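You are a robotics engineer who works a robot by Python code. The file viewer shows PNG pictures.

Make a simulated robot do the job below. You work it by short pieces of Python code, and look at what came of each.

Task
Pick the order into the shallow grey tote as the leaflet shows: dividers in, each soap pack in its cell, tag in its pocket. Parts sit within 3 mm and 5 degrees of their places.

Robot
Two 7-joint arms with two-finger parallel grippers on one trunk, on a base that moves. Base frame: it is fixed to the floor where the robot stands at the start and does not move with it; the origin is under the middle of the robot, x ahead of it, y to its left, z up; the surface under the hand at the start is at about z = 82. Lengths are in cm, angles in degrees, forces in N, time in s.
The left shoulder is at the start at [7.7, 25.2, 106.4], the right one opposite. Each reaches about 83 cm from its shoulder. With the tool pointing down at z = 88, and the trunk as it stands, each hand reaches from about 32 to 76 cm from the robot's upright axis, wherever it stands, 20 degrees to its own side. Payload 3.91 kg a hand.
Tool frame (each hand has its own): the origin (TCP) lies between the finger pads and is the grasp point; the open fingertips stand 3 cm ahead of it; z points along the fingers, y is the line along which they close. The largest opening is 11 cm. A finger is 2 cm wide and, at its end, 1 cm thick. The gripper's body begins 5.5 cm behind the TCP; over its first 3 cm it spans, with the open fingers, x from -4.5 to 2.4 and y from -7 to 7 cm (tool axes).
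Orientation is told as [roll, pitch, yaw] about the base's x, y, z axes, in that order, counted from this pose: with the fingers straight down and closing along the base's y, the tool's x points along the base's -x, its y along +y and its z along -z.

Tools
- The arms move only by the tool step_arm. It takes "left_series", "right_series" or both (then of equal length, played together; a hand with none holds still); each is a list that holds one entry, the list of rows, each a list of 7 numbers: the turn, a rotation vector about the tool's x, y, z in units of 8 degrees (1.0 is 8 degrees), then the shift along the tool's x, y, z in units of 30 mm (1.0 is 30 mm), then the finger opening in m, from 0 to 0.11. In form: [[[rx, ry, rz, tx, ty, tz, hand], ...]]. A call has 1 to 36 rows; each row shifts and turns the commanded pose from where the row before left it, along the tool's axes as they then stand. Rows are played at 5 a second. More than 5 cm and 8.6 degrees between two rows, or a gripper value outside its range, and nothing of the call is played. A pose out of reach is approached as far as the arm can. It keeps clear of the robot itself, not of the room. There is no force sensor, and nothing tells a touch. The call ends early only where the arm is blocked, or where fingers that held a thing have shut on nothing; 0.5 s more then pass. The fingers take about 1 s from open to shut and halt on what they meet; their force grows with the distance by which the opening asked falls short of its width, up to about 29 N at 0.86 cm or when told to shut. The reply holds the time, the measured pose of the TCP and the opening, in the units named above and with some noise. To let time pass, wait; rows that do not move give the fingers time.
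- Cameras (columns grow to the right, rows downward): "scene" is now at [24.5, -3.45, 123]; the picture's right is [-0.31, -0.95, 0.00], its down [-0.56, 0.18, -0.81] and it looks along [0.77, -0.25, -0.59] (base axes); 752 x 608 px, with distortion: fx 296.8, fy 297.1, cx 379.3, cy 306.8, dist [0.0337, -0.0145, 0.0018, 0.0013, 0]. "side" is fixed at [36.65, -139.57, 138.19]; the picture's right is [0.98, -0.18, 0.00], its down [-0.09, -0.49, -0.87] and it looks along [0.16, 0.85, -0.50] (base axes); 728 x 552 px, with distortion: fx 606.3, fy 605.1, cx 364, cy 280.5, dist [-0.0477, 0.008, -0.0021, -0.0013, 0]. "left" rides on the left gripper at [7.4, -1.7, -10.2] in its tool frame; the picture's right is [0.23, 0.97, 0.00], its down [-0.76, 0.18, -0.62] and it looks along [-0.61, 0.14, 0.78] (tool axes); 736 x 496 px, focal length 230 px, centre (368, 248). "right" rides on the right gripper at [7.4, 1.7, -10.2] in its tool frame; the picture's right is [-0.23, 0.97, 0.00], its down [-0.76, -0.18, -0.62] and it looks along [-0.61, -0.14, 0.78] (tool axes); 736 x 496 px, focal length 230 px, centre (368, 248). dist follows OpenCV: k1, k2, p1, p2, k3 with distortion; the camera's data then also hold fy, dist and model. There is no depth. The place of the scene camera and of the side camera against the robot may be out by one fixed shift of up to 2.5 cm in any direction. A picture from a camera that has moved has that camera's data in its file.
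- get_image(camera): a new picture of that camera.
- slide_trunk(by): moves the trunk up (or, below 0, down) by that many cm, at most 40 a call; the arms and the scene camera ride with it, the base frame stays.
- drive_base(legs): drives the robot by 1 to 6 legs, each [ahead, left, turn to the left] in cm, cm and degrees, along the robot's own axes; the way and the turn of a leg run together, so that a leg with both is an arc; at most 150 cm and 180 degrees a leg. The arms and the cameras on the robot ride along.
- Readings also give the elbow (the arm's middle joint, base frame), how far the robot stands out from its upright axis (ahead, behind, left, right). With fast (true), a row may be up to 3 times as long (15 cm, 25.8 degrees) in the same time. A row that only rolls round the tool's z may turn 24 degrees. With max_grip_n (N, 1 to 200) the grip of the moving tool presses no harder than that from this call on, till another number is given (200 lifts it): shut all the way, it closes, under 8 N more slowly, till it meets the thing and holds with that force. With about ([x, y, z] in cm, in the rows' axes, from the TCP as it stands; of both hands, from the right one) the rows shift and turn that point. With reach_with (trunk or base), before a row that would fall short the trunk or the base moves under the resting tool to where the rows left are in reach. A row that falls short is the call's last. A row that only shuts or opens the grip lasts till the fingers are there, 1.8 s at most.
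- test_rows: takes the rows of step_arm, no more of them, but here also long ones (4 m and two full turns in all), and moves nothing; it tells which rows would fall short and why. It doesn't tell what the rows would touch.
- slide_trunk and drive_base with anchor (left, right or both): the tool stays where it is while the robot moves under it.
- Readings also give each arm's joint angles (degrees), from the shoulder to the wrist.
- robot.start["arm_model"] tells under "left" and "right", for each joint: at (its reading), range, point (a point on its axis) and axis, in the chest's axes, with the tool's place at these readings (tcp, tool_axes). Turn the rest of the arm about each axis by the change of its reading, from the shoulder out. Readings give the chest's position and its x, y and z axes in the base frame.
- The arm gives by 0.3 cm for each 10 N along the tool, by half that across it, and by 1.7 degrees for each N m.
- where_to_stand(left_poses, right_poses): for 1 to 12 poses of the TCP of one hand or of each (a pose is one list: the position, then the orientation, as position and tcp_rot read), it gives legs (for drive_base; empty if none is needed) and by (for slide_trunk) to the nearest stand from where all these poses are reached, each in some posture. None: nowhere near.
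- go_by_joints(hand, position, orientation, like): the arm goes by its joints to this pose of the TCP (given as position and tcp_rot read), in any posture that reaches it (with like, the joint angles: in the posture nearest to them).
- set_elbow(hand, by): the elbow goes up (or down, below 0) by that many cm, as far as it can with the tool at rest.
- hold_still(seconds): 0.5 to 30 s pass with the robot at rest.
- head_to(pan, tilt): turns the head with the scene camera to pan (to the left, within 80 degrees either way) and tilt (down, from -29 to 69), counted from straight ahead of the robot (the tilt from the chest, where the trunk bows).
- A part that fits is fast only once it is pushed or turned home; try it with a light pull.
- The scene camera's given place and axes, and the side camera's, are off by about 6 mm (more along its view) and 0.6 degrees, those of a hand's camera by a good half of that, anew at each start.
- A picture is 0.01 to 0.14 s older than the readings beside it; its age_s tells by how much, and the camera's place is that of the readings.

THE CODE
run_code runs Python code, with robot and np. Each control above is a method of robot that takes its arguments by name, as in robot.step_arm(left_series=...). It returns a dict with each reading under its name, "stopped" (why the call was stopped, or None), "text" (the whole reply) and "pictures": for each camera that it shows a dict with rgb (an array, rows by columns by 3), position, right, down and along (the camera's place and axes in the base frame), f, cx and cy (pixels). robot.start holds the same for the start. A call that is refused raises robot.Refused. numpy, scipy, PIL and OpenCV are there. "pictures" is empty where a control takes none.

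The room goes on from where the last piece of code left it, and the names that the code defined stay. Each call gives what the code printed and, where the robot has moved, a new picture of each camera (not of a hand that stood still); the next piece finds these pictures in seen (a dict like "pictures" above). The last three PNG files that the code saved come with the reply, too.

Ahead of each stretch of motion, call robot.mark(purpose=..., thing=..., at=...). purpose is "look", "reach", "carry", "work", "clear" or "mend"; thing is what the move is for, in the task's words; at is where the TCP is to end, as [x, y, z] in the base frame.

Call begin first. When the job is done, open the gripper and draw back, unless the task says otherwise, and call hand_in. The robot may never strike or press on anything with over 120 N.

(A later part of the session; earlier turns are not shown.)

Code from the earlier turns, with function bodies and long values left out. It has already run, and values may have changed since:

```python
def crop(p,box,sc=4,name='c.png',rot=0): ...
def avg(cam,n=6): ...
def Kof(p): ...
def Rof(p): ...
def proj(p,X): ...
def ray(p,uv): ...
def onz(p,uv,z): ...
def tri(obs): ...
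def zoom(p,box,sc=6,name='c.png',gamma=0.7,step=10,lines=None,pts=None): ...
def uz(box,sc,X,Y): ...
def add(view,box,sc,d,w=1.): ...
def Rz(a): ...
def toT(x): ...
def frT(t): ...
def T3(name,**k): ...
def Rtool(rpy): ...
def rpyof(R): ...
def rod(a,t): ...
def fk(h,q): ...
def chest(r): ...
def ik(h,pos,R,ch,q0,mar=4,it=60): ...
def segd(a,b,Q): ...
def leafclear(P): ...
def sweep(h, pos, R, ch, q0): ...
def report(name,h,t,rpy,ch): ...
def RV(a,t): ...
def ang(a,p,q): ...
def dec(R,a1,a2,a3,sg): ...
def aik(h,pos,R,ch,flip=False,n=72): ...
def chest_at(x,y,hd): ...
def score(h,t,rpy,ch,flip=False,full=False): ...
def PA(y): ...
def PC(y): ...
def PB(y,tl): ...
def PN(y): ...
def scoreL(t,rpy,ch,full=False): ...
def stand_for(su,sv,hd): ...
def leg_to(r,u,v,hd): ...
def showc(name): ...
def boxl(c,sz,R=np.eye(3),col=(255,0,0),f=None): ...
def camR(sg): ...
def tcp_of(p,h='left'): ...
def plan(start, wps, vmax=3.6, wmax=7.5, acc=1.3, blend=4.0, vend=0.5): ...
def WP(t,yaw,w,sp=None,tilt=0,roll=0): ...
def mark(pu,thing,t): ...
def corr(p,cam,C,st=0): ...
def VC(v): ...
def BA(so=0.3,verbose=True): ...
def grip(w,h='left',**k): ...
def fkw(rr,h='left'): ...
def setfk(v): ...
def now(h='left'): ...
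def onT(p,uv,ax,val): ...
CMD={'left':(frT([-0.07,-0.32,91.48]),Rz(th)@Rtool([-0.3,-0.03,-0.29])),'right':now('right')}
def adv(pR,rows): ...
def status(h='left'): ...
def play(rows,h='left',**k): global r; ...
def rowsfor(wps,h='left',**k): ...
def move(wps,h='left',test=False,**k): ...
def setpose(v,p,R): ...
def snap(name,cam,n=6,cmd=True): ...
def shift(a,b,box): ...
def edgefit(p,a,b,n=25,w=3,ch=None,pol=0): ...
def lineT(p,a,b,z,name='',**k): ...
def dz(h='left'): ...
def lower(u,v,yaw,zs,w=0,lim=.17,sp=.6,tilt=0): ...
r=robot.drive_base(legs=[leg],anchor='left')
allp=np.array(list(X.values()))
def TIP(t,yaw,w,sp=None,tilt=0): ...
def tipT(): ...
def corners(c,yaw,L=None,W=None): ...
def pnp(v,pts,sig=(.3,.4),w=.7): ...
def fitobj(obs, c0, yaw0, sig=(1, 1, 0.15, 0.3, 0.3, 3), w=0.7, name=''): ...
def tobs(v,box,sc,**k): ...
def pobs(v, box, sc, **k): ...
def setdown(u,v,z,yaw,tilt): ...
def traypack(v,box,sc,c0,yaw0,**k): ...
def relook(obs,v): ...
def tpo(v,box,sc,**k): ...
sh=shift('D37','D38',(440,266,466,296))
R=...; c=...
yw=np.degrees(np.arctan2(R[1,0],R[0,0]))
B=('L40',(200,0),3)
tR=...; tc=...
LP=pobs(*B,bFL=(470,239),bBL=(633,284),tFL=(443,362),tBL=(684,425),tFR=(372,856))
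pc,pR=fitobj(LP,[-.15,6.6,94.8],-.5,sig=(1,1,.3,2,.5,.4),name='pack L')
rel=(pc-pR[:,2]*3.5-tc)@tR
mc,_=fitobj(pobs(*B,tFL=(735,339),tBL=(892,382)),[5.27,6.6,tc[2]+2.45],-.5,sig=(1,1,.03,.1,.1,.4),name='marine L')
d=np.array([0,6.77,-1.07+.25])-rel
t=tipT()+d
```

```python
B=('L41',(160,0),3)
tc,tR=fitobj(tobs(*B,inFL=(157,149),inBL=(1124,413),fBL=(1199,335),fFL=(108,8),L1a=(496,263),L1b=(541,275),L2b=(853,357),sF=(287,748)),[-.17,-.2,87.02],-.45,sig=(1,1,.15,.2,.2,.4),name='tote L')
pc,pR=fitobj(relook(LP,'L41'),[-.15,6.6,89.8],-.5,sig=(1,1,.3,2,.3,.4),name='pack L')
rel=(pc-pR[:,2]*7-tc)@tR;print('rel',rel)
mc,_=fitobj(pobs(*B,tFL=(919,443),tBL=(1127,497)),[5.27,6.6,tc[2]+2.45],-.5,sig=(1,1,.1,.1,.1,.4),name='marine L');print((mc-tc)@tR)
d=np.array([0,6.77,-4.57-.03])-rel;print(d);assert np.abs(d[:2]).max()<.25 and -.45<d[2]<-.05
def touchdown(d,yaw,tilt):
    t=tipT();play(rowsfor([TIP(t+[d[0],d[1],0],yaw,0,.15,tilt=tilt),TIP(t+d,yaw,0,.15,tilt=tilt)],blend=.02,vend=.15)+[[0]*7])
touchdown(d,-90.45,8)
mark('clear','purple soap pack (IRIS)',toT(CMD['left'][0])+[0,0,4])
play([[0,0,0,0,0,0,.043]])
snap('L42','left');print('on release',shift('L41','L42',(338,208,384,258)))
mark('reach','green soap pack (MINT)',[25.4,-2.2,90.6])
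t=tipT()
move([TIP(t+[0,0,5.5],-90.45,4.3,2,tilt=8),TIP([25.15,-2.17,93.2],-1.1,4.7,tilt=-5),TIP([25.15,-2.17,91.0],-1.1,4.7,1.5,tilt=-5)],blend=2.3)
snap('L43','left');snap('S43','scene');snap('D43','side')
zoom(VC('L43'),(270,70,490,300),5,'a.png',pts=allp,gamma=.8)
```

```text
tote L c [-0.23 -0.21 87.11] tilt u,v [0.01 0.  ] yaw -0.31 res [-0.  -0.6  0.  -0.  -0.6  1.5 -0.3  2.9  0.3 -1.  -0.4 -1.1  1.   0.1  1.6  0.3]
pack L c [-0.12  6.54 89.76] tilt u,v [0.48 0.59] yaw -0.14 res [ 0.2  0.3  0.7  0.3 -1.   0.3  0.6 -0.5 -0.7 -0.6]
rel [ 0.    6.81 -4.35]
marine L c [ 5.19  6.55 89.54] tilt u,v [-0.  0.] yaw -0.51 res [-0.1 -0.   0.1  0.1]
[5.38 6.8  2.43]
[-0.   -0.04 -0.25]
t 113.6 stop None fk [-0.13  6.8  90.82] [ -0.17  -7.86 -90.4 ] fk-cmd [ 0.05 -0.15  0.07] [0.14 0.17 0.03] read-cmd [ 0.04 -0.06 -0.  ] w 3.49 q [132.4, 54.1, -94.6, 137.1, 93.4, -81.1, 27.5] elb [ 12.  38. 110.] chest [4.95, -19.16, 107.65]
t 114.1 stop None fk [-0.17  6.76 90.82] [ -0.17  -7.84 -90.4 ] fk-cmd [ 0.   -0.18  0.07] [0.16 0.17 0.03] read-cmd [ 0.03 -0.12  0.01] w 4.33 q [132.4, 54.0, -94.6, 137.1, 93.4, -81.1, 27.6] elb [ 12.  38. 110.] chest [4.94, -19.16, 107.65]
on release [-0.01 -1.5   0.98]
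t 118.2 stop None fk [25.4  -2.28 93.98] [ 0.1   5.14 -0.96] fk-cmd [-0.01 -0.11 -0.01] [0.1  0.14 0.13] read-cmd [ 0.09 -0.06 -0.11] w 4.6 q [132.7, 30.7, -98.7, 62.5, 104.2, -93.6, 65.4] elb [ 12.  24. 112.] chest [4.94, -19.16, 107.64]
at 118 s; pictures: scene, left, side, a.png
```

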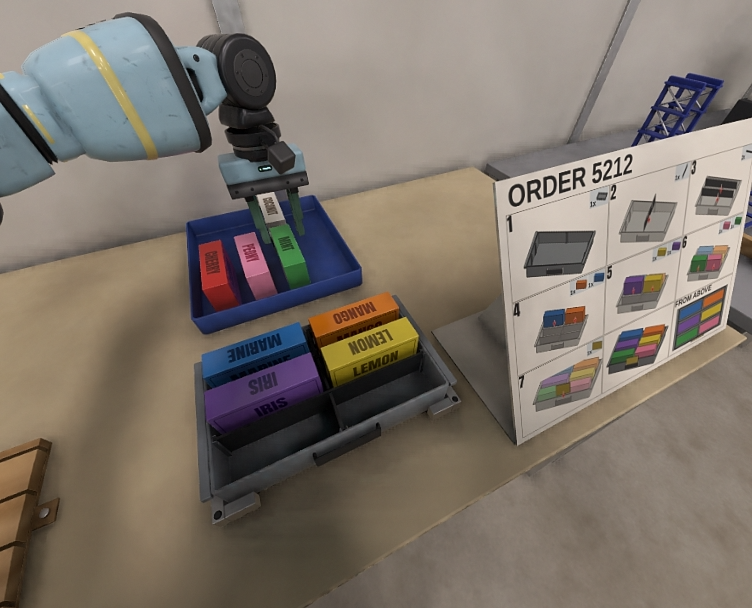

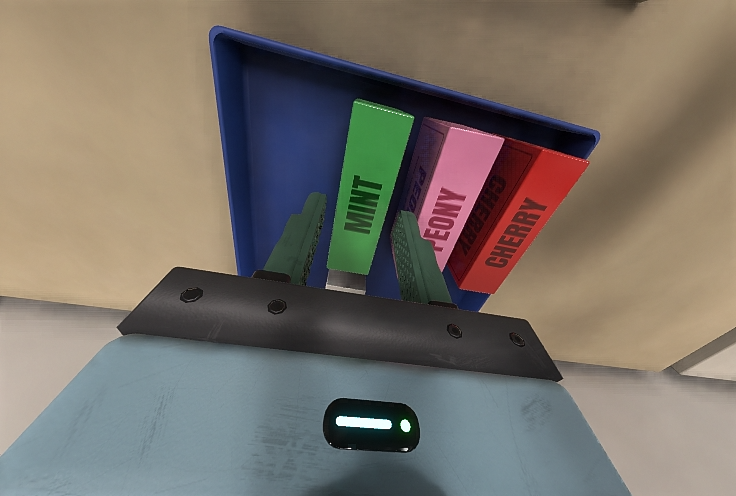

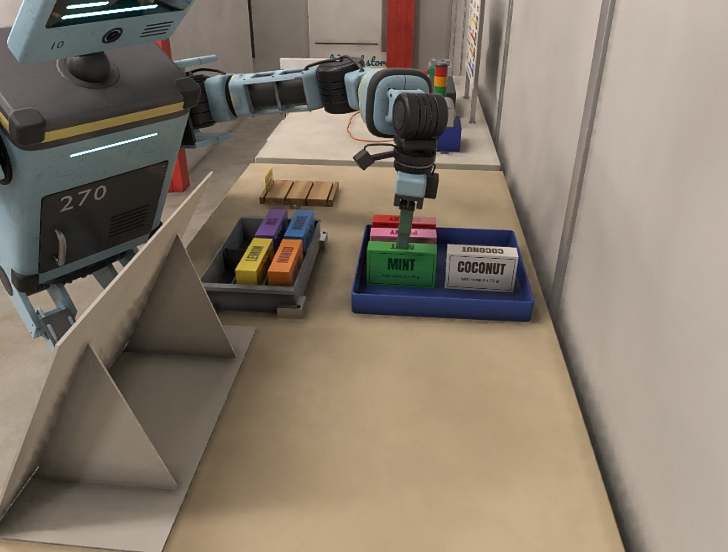

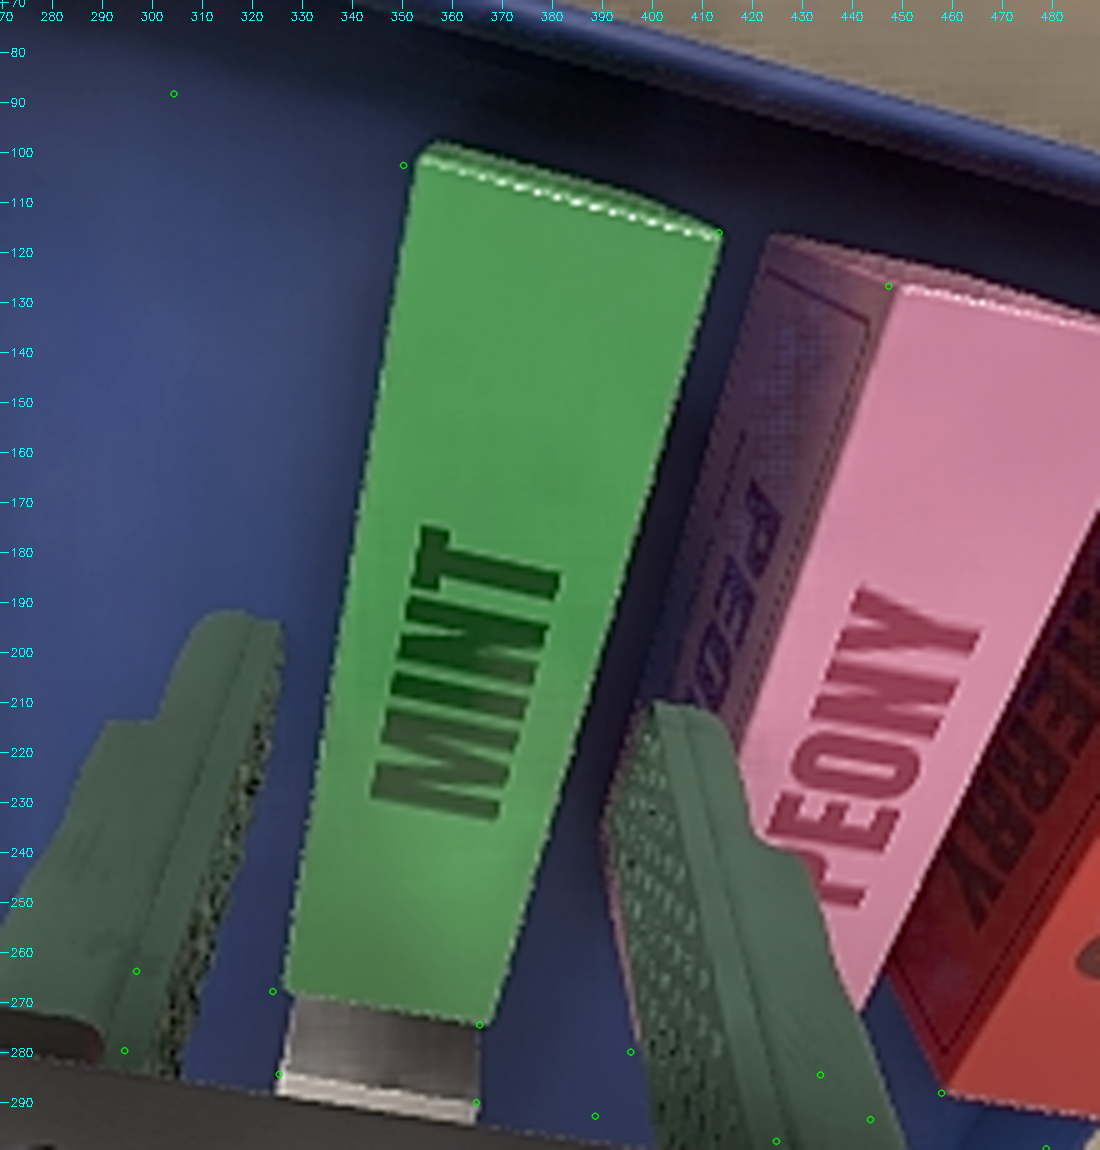

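```python
c,R=fitobj(tpo('L43',(270,70),5,FR=(415,154),FL=(725,235),bFR=(434,139),BR=(283,990),BL=(488,1027)),[25.2,-2.2,89.52],-1.1,sig=(2,2,.1,.3,.3,5),name='mint L')
yw=np.degrees(np.arctan2(R[1,0],R[0,0]))
play(rowsfor([TIP([c[0],c[1],c[2]-1.85],yw,4.7,1.2,tilt=-5)])+[[0,0,0,0,0,0,0.0]])
snap('L44','left');assert 3.1<r['left_width']<3.7
mark('carry','green soap pack (MINT)',toT(TIP([-5.55,6.62,87.65],-90.4,0,tilt=-5)[0]))
t=tipT()
move([TIP(t+[0,0,2],yw,0,1.2,tilt=-5),TIP(t+[0,0,9.3],yw,0,2.5,tilt=-5),TIP([-5.55,6.62,96.8],-90.4,0,tilt=-5),TIP([-5.55,6.62,93.0],-90.4,0,1.4,tilt=-5)],blend=[1,1.3,1.3])
snap('L45','left');snap('S45','scene');snap('D45','side')
zoom(VC('L45'),(290,20,620,300),4,'a.png',gamma=.55)
```

```text
mint L c [25.13 -2.11 89.57] tilt u,v [0.01 0.14] yaw -0.92 res [ 0.8 -0.1 -0.7 -0.2  0.   0.3 -0.   0.4 -0.  -0.4]
t 120.1 stop None fk [25.45 -2.21 90.6 ] [ 0.    5.06 -0.59] fk-cmd [ 0.06 -0.1  -0.11] [0.   0.06 0.33] read-cmd [ 0.04 -0.03  0.01] w 3.52 q [131.1, 31.4, -100.6, 64.1, 104.0, -90.0, 66.1] elb [ 12.  25. 110.] chest [5.03, -19.23, 107.17]
t 124.7 stop None fk [-5.41  6.11 96.01] [ -0.06   5.01 -90.25] fk-cmd [ 0.15 -0.25  0.02] [0.01 0.06 0.15] read-cmd [ 0.1  -0.22 -0.1 ] w 3.52 q [137.9, 39.4, -88.2, 133.8, 110.2, -93.9, 39.4] elb [ 12.  30. 114.] chest [5.0, -19.14, 107.5]
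at 125 s; pictures: scene, left, side, a.png
```

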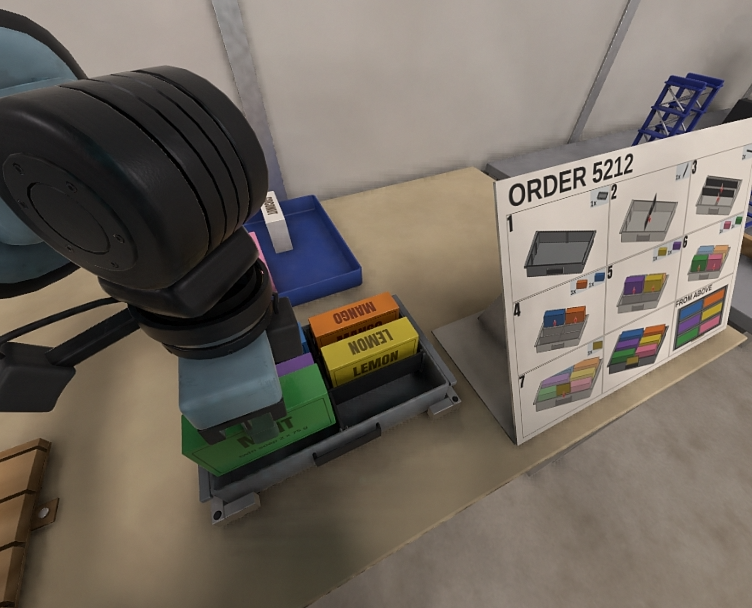

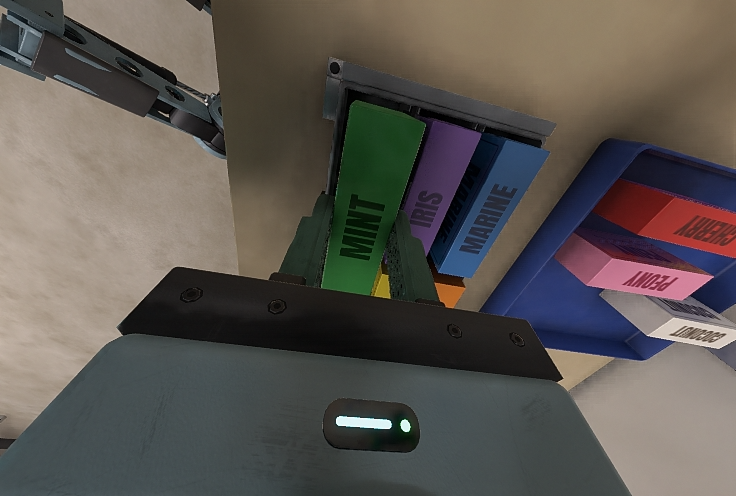

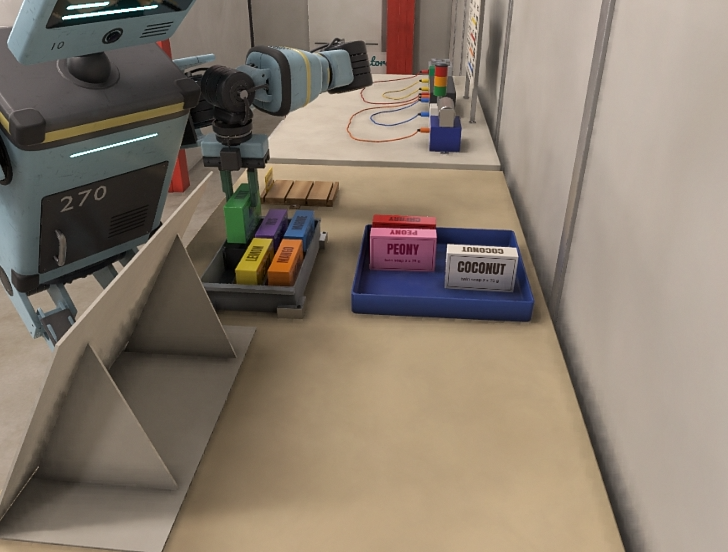

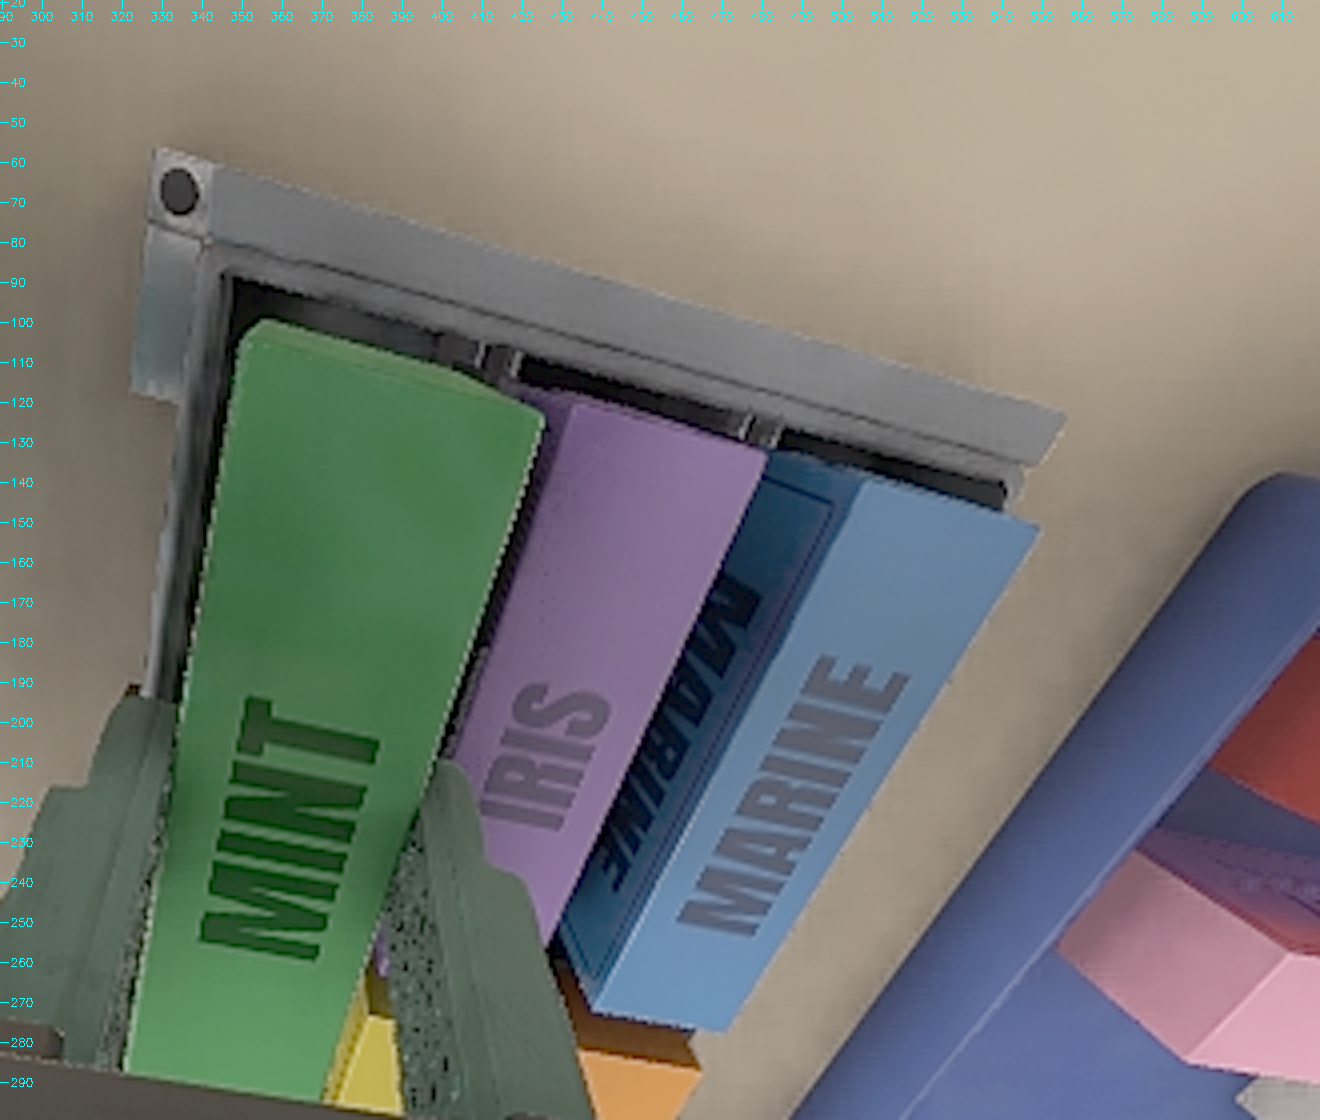

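```python
B=('L45',(290,20),4)
tc,tR=fitobj(tobs(*B,inFL=(219,268),inBL=(1012,481),fBL=(1068,415),fFL=(214,165),L1a=(484,354),L1b=(516,363),L2a=(746,428),L2b=(777,438)),[-.2,-.15,87.05],-.4,sig=(1,1,.12,.2,.2,.3),name='tote L')
LP=pobs(*B,bFL=(262,317),bBL=(456,370),tFL=(243,338),tBL=(547,413))
pc,pR=fitobj(LP,[-5.55,6.6,94.85],-.4,sig=(1,1,.2,1,.3,.3),name='pack L')
rel=(pc-pR[:,2]*3.5-tc)@tR;print('rel',rel)
mc,_=fitobj(pobs(*B,tFL=(869,479),tBL=(1041,527),tFR=(591,1009),tBR=(725,1034)),[5.27,6.6,tc[2]+2.44],-.5,sig=(1,1,.05,.1,.1,.4),name='marine L');print((mc-tc)@tR)
mc,_=fitobj(pobs(*B,tFL=(576,401),tBL=(769,452)),[-.2,6.6,tc[2]+2.44],-.5,sig=(1,1,.05,.1,.1,.4),name='iris L');print((mc-tc)@tR)
d=np.array([-5.36,6.77,-1.07+.25])-rel;print(d);assert np.abs(d[:2]).max()<.35
t=tipT()+d;setdown(*t,-90.45,-5)
snap('L46','left');snap('S46','scene');snap('D46','side')
zoom(VC('L46'),(290,20,640,300),4,'a.png',gamma=.55)
```

```text
tote L c [-0.26 -0.14 87.06] tilt u,v [0.01 0.02] yaw -0.32 res [ 0.1 -1.1 -0.   0.3 -0.2  0.3  0.1  1.  -0.8  0.  -0.1  0.1  0.3 -0.3  0.6 -0.6]
pack L c [-5.5  6.6 94.8] tilt u,v [0.23 0.05] yaw -0.27 res [-0.1  0.1  0.3 -0.   0.  -0.7 -0.1  0.6]
rel [-5.28  6.72  4.24]
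marine L c [ 5.17  6.62 89.5 ] tilt u,v [-0.  0.] yaw -0.52 res [-0.5 -0.   0.7  0.1  0.2  0.2 -0.3 -0.2]
[5.39 6.79 2.43]
iris L c [-0.22  6.66 89.5 ] tilt u,v [-0.  0.] yaw -0.44 res [-0.2 -0.2  0.2  0.3]
[0.   6.79 2.44]
[-0.08  0.05 -5.06]
t 126.4 stop None fk [-5.53  6.43 91.04] [ -0.09   5.12 -90.2 ] fk-cmd [0.1  0.02 0.1 ] [0.12 0.09 0.25] read-cmd [ 0.01 -0.2   0.01] w 3.52 q [133.8, 39.3, -93.9, 136.1, 102.1, -89.8, 40.8] elb [ 12.  30. 112.] chest [5.09, -18.97, 107.4]
at 126 s; pictures: scene, left, side, a.png
```

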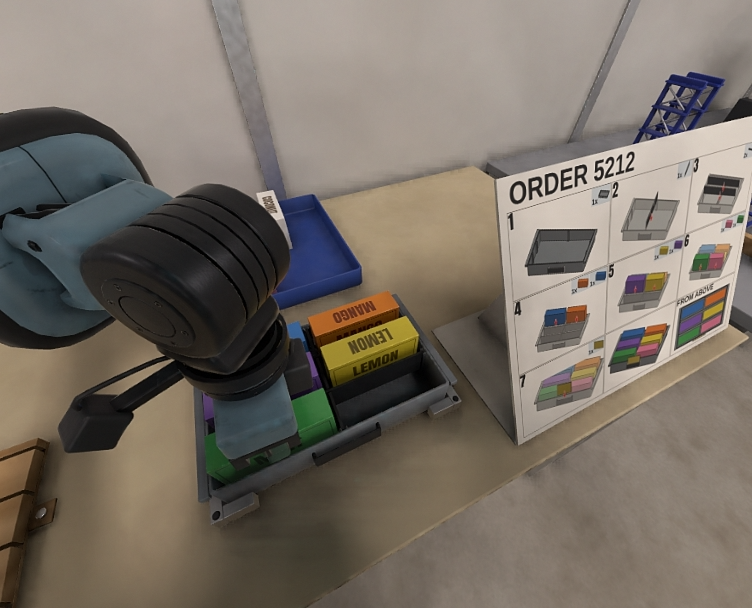

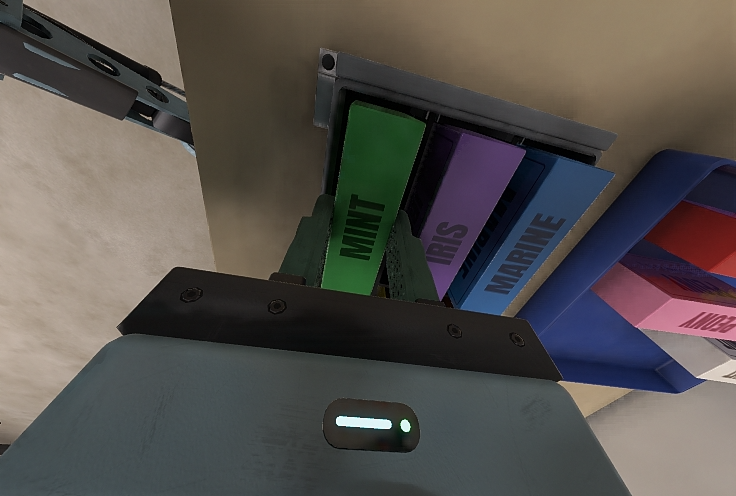

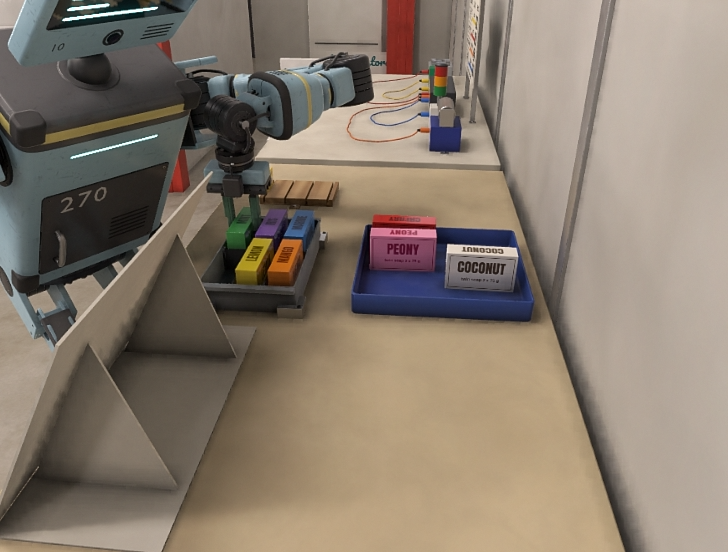

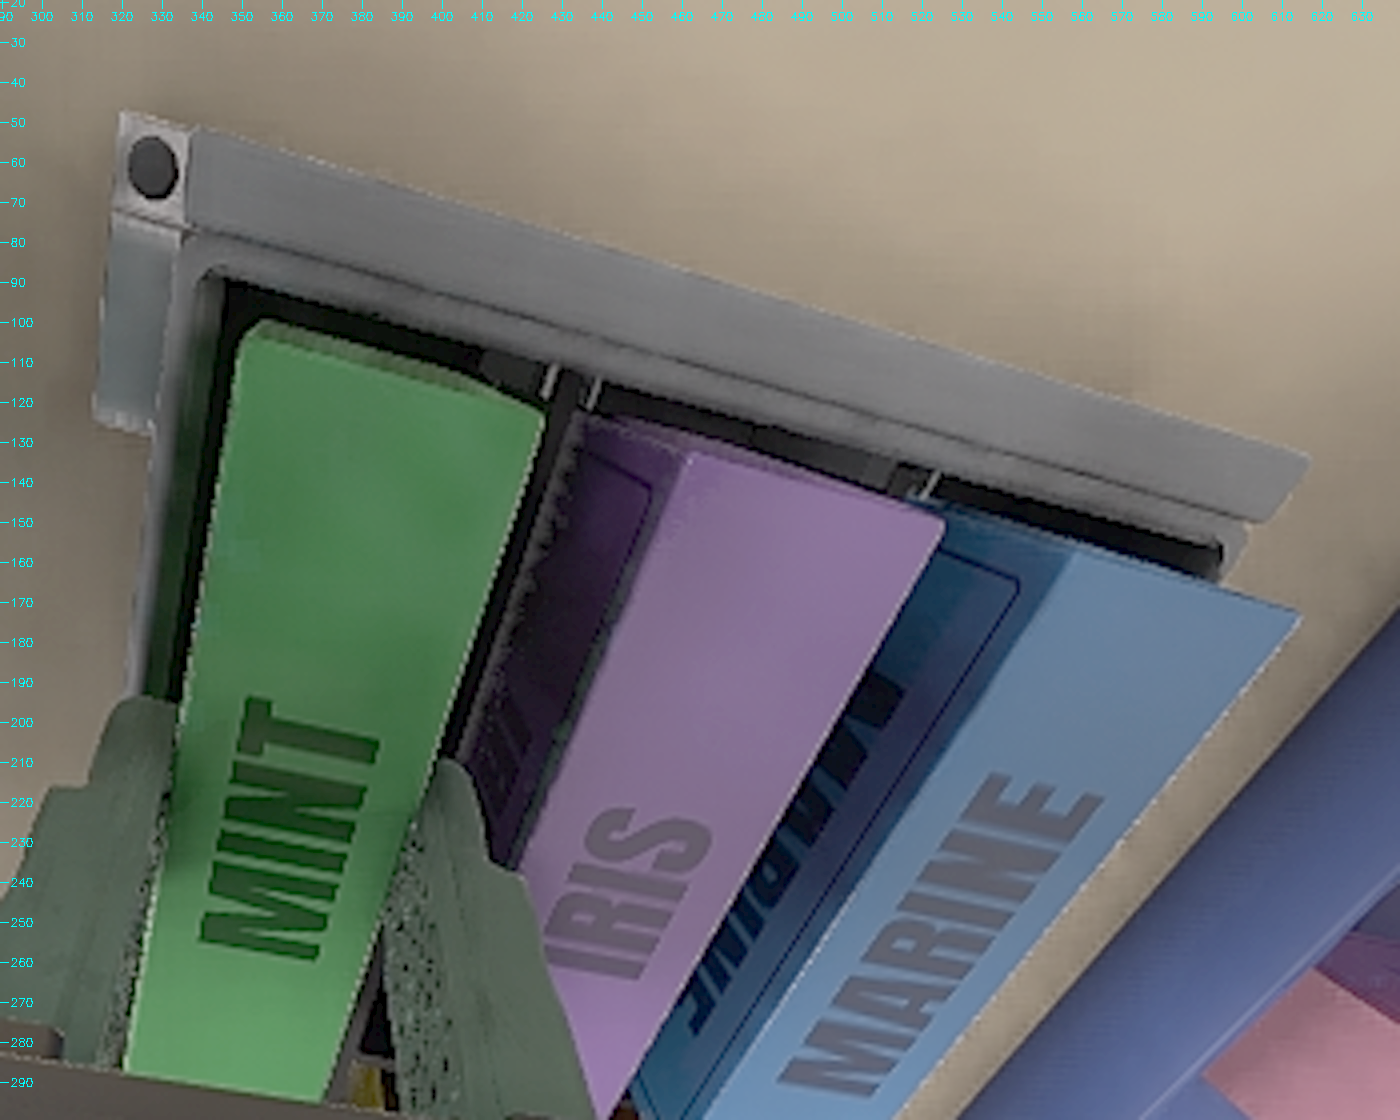

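```python
B=('L46',(290,20),4)
tc,tR=fitobj(tobs(*B,inFL=(200,266),inBL=(1231,543),fBL=(1313,457),fFL=(193,128),L1a=(551,380),L1b=(594,393),L2b=(931,486)),[-.2,-.15,87.05],-.4,sig=(1,1,.12,.2,.2,.3),name='tote L')
pc,pR=fitobj(relook(LP,'L46'),[-5.6,6.65,89.78],-.4,sig=(1,1,.2,1,.3,.3),name='pack L')
rel=(pc-pR[:,2]*7-tc)@tR;print('rel',rel)
mc,_=fitobj(pobs(*B,tFL=(690,451),tBL=(948,519)),[-.2,6.6,tc[2]+2.44],-.5,sig=(1,1,.1,.1,.1,.4),name='iris L');print((mc-tc)@tR)
d=np.array([-5.36,6.77,-4.57-.05])-rel;print(d);assert np.abs(d[:2]).max()<.25 and -.5<d[2]<-.05
touchdown(d,-90.45,-5)
mark('clear','green soap pack (MINT)',toT(CMD['left'][0])+[0,0,4])
play([[0,0,0,0,0,0,.043]])
snap('L47','left');print('on release',shift('L46','L47',(336,190,388,264)))
mark('reach','pink soap pack (PEONY)',[25.15,3.9,90.7])
t=tipT()
move([TIP(t+[0,0,5.5],-90.45,4.3,2,tilt=-5),TIP([25.15,3.9,93.2],1.1,4.7),TIP([25.15,3.9,91.0],1.1,4.7,1.5)],blend=2.3)
snap('L48','left');snap('S48','scene');snap('D48','side')
zoom(VC('L48'),(270,70,490,300),5,'a.png',pts=allp,gamma=.8)
```

```text
tote L c [-0.21 -0.13 87.07] tilt u,v [0.01 0.03] yaw -0.28 res [ 0.2 -1.2 -0.2 -0.   0.   0.5 -0.1  0.8 -0.7  0.1 -0.  -0.1  0.8 -0.4]
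pack L c [-5.57  6.65 89.74] tilt u,v [0.24 0.05] yaw -0.27 res [-0.1  0.2  0.3 -0.   0.1 -0.7 -0.1  0.6]
rel [-5.4   6.78 -4.33]
iris L c [-0.16  6.63 89.49] tilt u,v [-0.  0.] yaw -0.45 res [-0.1 -0.2  0.1  0.2]
[0.01 6.77 2.42]
[ 0.04 -0.01 -0.29]
t 127.2 stop None fk [-5.57  6.43 90.75] [ -0.18   5.08 -90.21] fk-cmd [0.02 0.03 0.1 ] [0.08 0.18 0.26] read-cmd [-0.06 -0.25 -0.  ] w 3.52 q [133.4, 39.3, -94.1, 136.2, 101.6, -89.6, 40.9] elb [ 12.  30. 111.] chest [5.09, -18.97, 107.4]
t 128.0 stop None fk [-5.56  6.46 90.75] [ -0.12   5.16 -90.31] fk-cmd [0.03 0.06 0.11] [0.16 0.11 0.15] read-cmd [-0.06 -0.25 -0.  ] w 4.31 q [133.4, 39.3, -94.1, 136.2, 101.6, -89.7, 40.8] elb [ 12.  30. 111.] chest [5.08, -18.96, 107.4]
on release [-0.3  -0.25  0.96]
t 132.0 stop None fk [25.22  4.01 93.99] [-0.19  0.06  1.28] fk-cmd [ 0.07  0.11 -0.01] [-0.19  0.06  0.18] read-cmd [0.09 0.07 0.  ] w 4.63 q [134.5, 43.3, -98.4, 79.6, 98.9, -91.6, 72.0] elb [ 12.  32. 111.] chest [4.97, -19.01, 107.47]
at 132 s; pictures: scene, left, side, a.png
```

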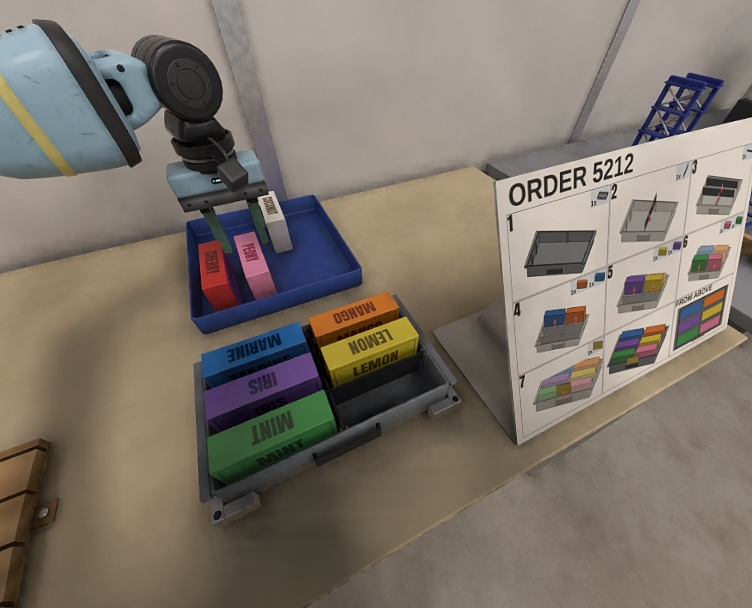

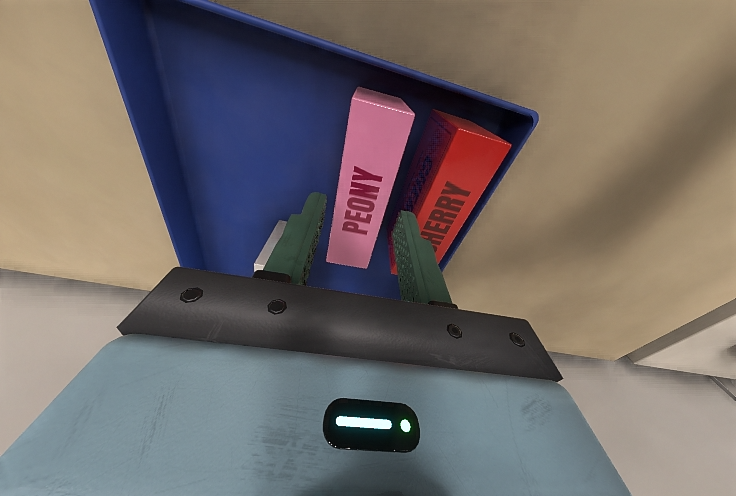

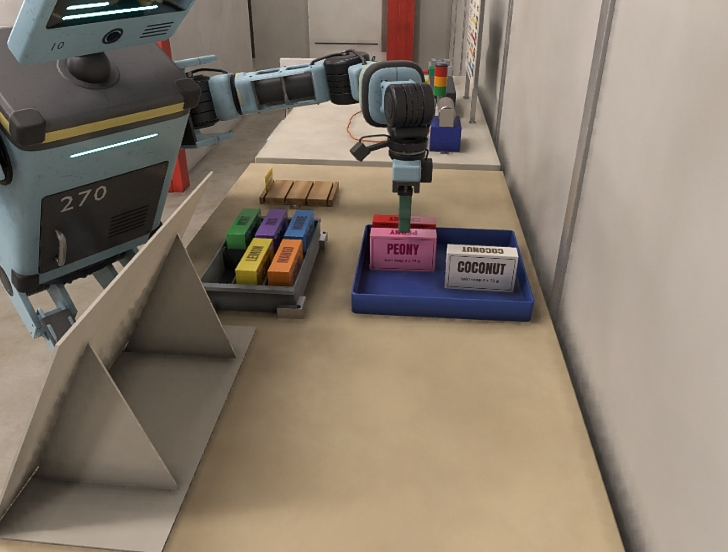

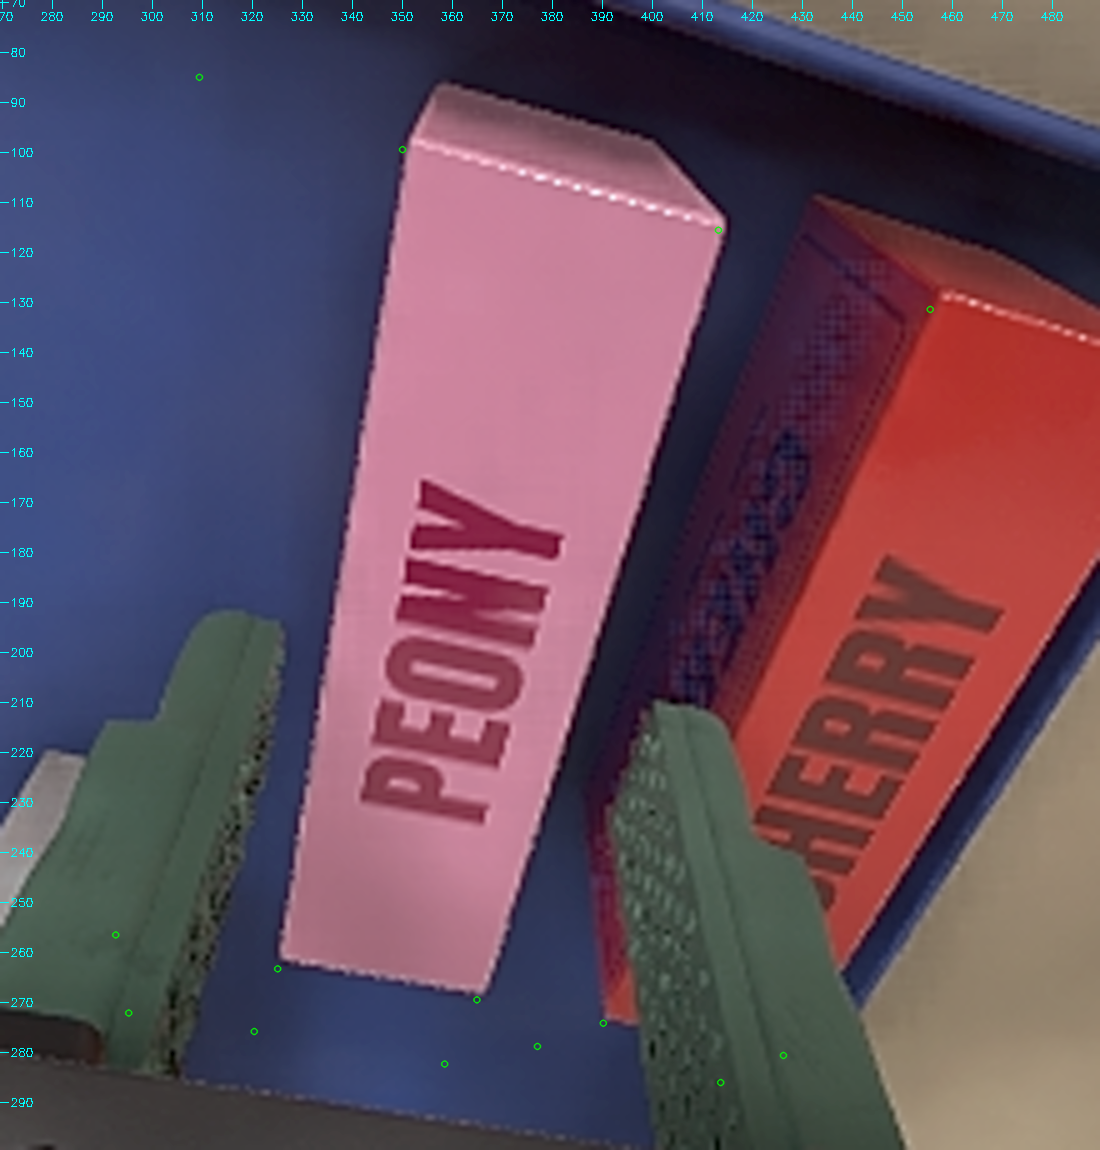

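```python
c,R=fitobj(tpo('L48',(270,70),5,FR=(408,137),FL=(728,222),bFR=(439,79),bFL=(652,137),BR=(277,958),BL=(484,996)),[25.2,3.9,89.52],1.1,sig=(2,2,.1,.3,.3,5),name='peony L')
yw=np.degrees(np.arctan2(R[1,0],R[0,0]))
play(rowsfor([TIP([c[0],c[1],c[2]-1.9],yw,4.7,1.2)])+[[0,0,0,0,0,0,0.0]])
snap('L49','left');assert 3.1<r['left_width']<3.7
mark('carry','pink soap pack (PEONY)',[-5.62,-6.88,90.6])
t=tipT()
move([TIP(t+[0,0,2],yw,0,1.2),TIP(t+[0,0,9.3],yw,0,2.5),TIP([-5.62,-6.88,96.8],-90.45,0),TIP([-5.62,-6.88,93.0],-90.45,0,1.4)],blend=[1,1.3,1.3])
snap('L50','left');snap('S50','scene');snap('D50','side')
zoom(VC('L50'),(290,20,620,300),4,'a.png',gamma=.5)
```

```text
peony L c [25.08  3.83 89.54] tilt u,v [-0.05  0.3 ] yaw 1.09 res [ 0.4 -0.4 -0.6 -0.2 -0.6  0.1  0.9  0.8  0.6  0.5 -0.5 -0.3]
t 134.0 stop None fk [25.25  3.82 90.63] [-0.17 -0.05  1.1 ] fk-cmd [ 0.17 -0.01 -0.02] [-0.16 -0.06  0.01] read-cmd [ 0.11  0.06 -0.03] w 3.49 q [131.7, 43.6, -99.9, 80.8, 97.4, -87.8, 72.5] elb [ 13.  32. 110.] chest [5.08, -19.13, 107.52]
t 138.8 stop None fk [-5.38 -6.96 95.93] [ -0.15  -0.01 -90.27] fk-cmd [ 0.24 -0.08 -0.07] [-0.01  0.15  0.18] read-cmd [ 0.04 -0.19  0.04] w 3.49 q [135.7, 21.4, -89.3, 112.4, 104.0, -90.3, 35.8] elb [ 10.  20. 114.] chest [5.08, -19.14, 107.47]
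at 139 s; pictures: scene, left, side, a.png
```

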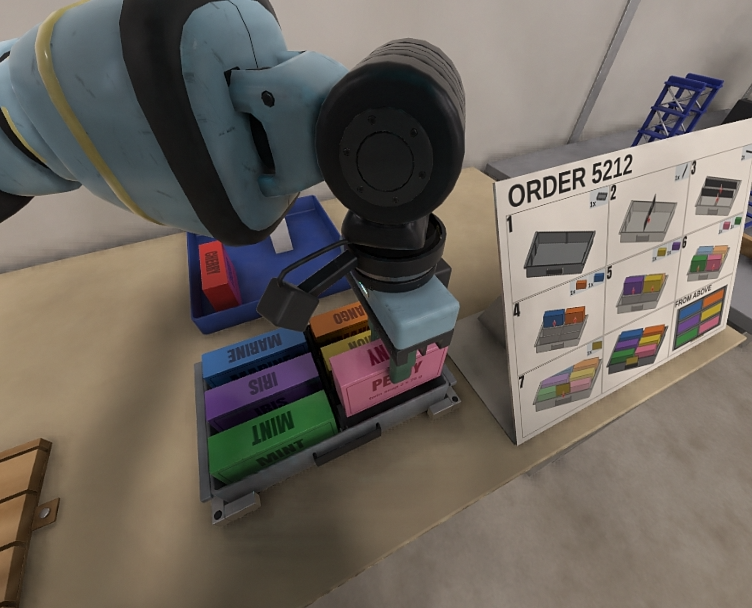

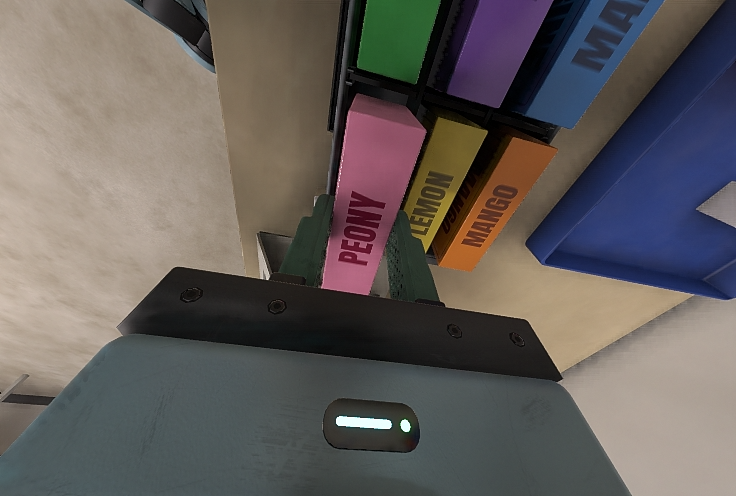

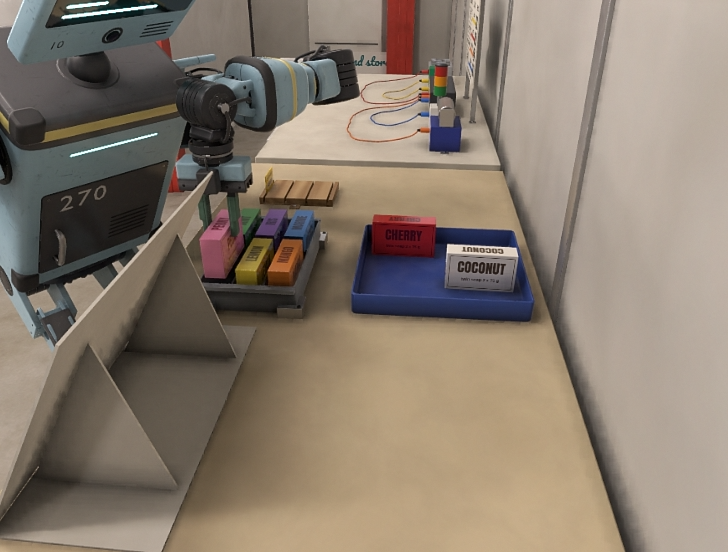

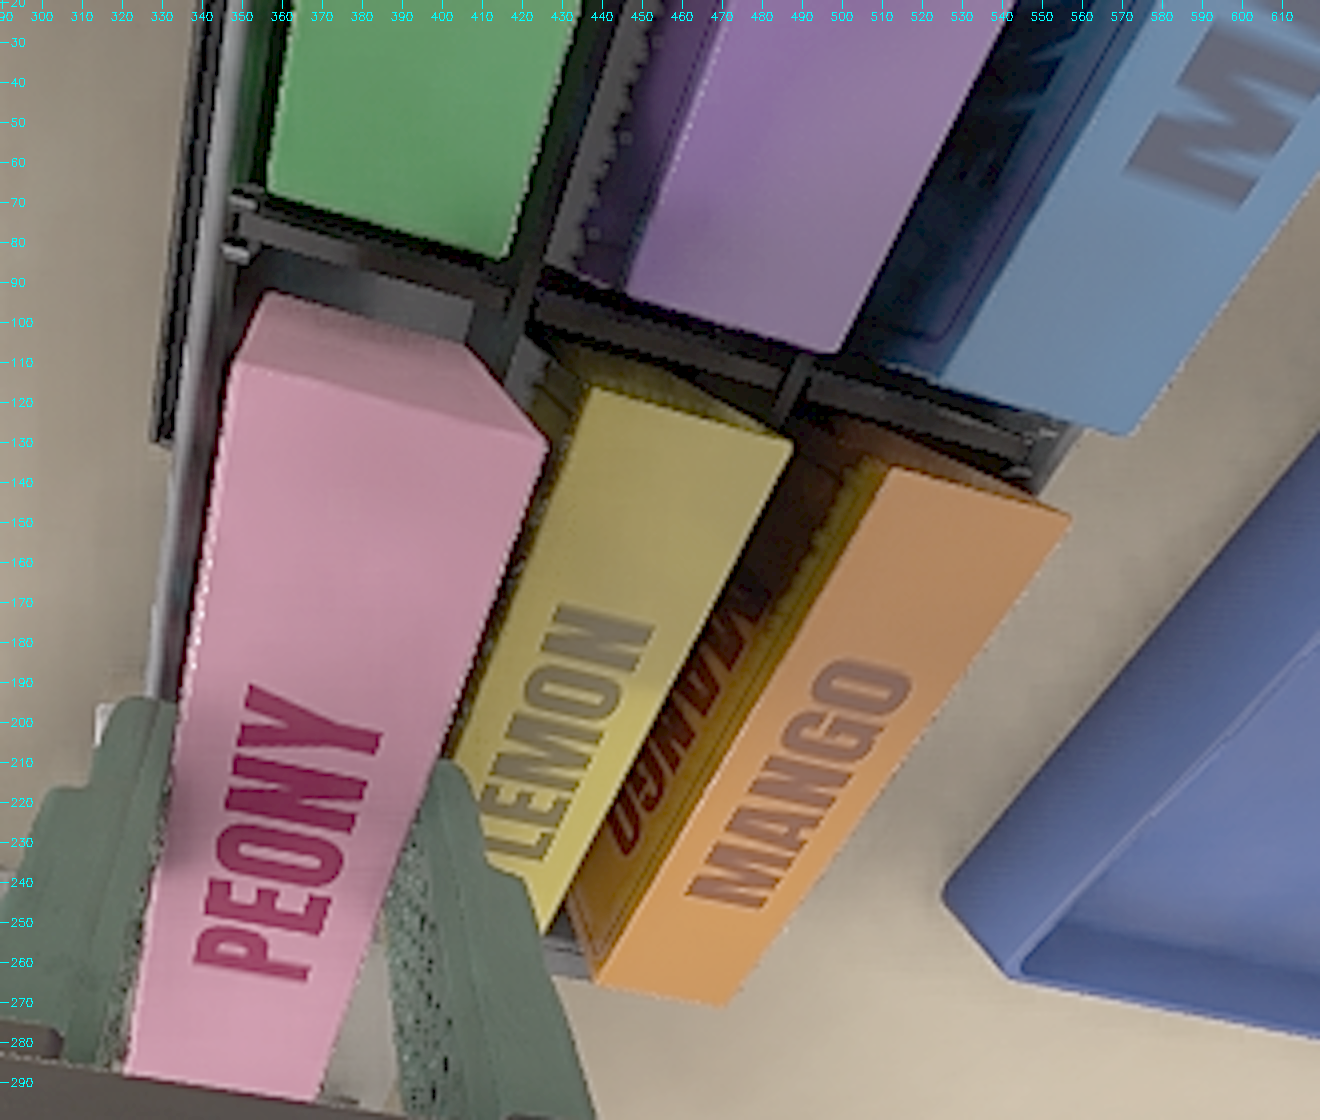

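```python
B=('L50',(290,20),4)
tc,tR=fitobj(tobs(*B,Fa=(243,203),Fb=(236,255),xF=(521,302),xB=(795,384),Ba=(1043,432),Bb=(1016,471)),[-.2,-.15,87.05],-.4,sig=(1,1,.1,.2,.2,.3),name='tote L')
LP=pobs(*B,bFL=(267,288),bBL=(468,343),tFL=(231,366),tBL=(551,441))
pc,pR=fitobj(LP,[-5.62,-6.88,94.9],-.4,sig=(1,1,.2,1,.3,.3),name='pack L')
rel=(pc-pR[:,2]*3.5-tc)@tR;print('rel',rel)
def placed(name,c0,obs):
    mc,mR=fitobj(obs,[tc[0]+c0[0],tc[1]+c0[1],tc[2]+2.44],-.4,sig=(1,1,.05,.1,.1,.6),name=name);print('    ->',(mc-tc)@tR)
placed('mint',(-5.4,6.8),pobs(*B,tFR=(265,190),tBR=(505,262)))
placed('iris',(0,6.8),pobs(*B,tFR=(626,292),tBR=(835,356)))
placed('marine',(5.4,6.8),pobs(*B,tFR=(940,382),tBR=(1127,439)))
placed('lemon',(0,-6.8),pobs(*B,tFL=(591,385),tBL=(795,441)))
placed('mango',(5.4,-6.8),pobs(*B,tFL=(891,465),tBL=(1074,516),tFR=(594,981),tBR=(724,1007)))
d=np.array([-5.36,-6.77,-1.07+.25])-rel;print(d);assert np.abs(d[:2]).max()<.35
t=tipT()+d;setdown(*t,-90.45,0)
snap('L51','left');snap('S51','scene');snap('D51','side')
zoom(VC('L51'),(290,0,640,290),4,'a.png',gamma=.5)
```

```text
tote L c [-0.22 -0.18 86.91] tilt u,v [0.   0.09] yaw -0.41 res [ 0.1  0.   0.1 -0.7 -0.8  1.  -0.8 -0.1  0.4  0.3  1.  -0. ]
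pack L c [-5.59 -6.94 94.91] tilt u,v [ 0.63 -0.03] yaw -0.19 res [-0.8 -0.   0.4  0.1  0.5 -1.  -0.3  0.7]
rel [-5.33 -6.76  4.49]
mint c [-5.62  6.6  89.36] tilt u,v [-0. -0.] yaw -0.63 res [ 0.8  0.3 -0.9 -0.5]
    -> [-5.45  6.73  2.44]
iris c [-0.09  6.58 89.35] tilt u,v [-0. -0.] yaw -0.63 res [ 0.   0.3 -0.  -0.3]
    -> [0.08 6.76 2.44]
marine c [ 5.29  6.56 89.35] tilt u,v [0. 0.] yaw -0.62 res [-0.2  0.2  0.2 -0.2]
    -> [5.46 6.77 2.45]
lemon c [-0.19 -6.87 89.35] tilt u,v [ 0. -0.] yaw -0.39 res [ 0.5  0.1 -0.5 -0.2]
    -> [ 0.07 -6.7   2.45]
mango c [ 5.18 -6.89 89.34] tilt u,v [ 0.   -0.01] yaw -0.38 res [ 0.2  0.1 -0.1 -0.2 -0.1  0.5 -0.1 -0.2]
    -> [ 5.45 -6.67  2.44]
[-0.03 -0.01 -5.31]
t 140.3 stop None fk [-5.42 -7.08 90.6 ] [ -0.09  -0.05 -90.32] fk-cmd [ 0.23 -0.19 -0.09] [-0.05  0.09  0.13] read-cmd [ 0.08 -0.17 -0.08] w 3.49 q [130.5, 21.2, -93.1, 114.0, 97.2, -86.7, 37.0] elb [ 10.  19. 111.] chest [5.09, -19.14, 107.47]
at 140 s; pictures: scene, left, side, a.png
```

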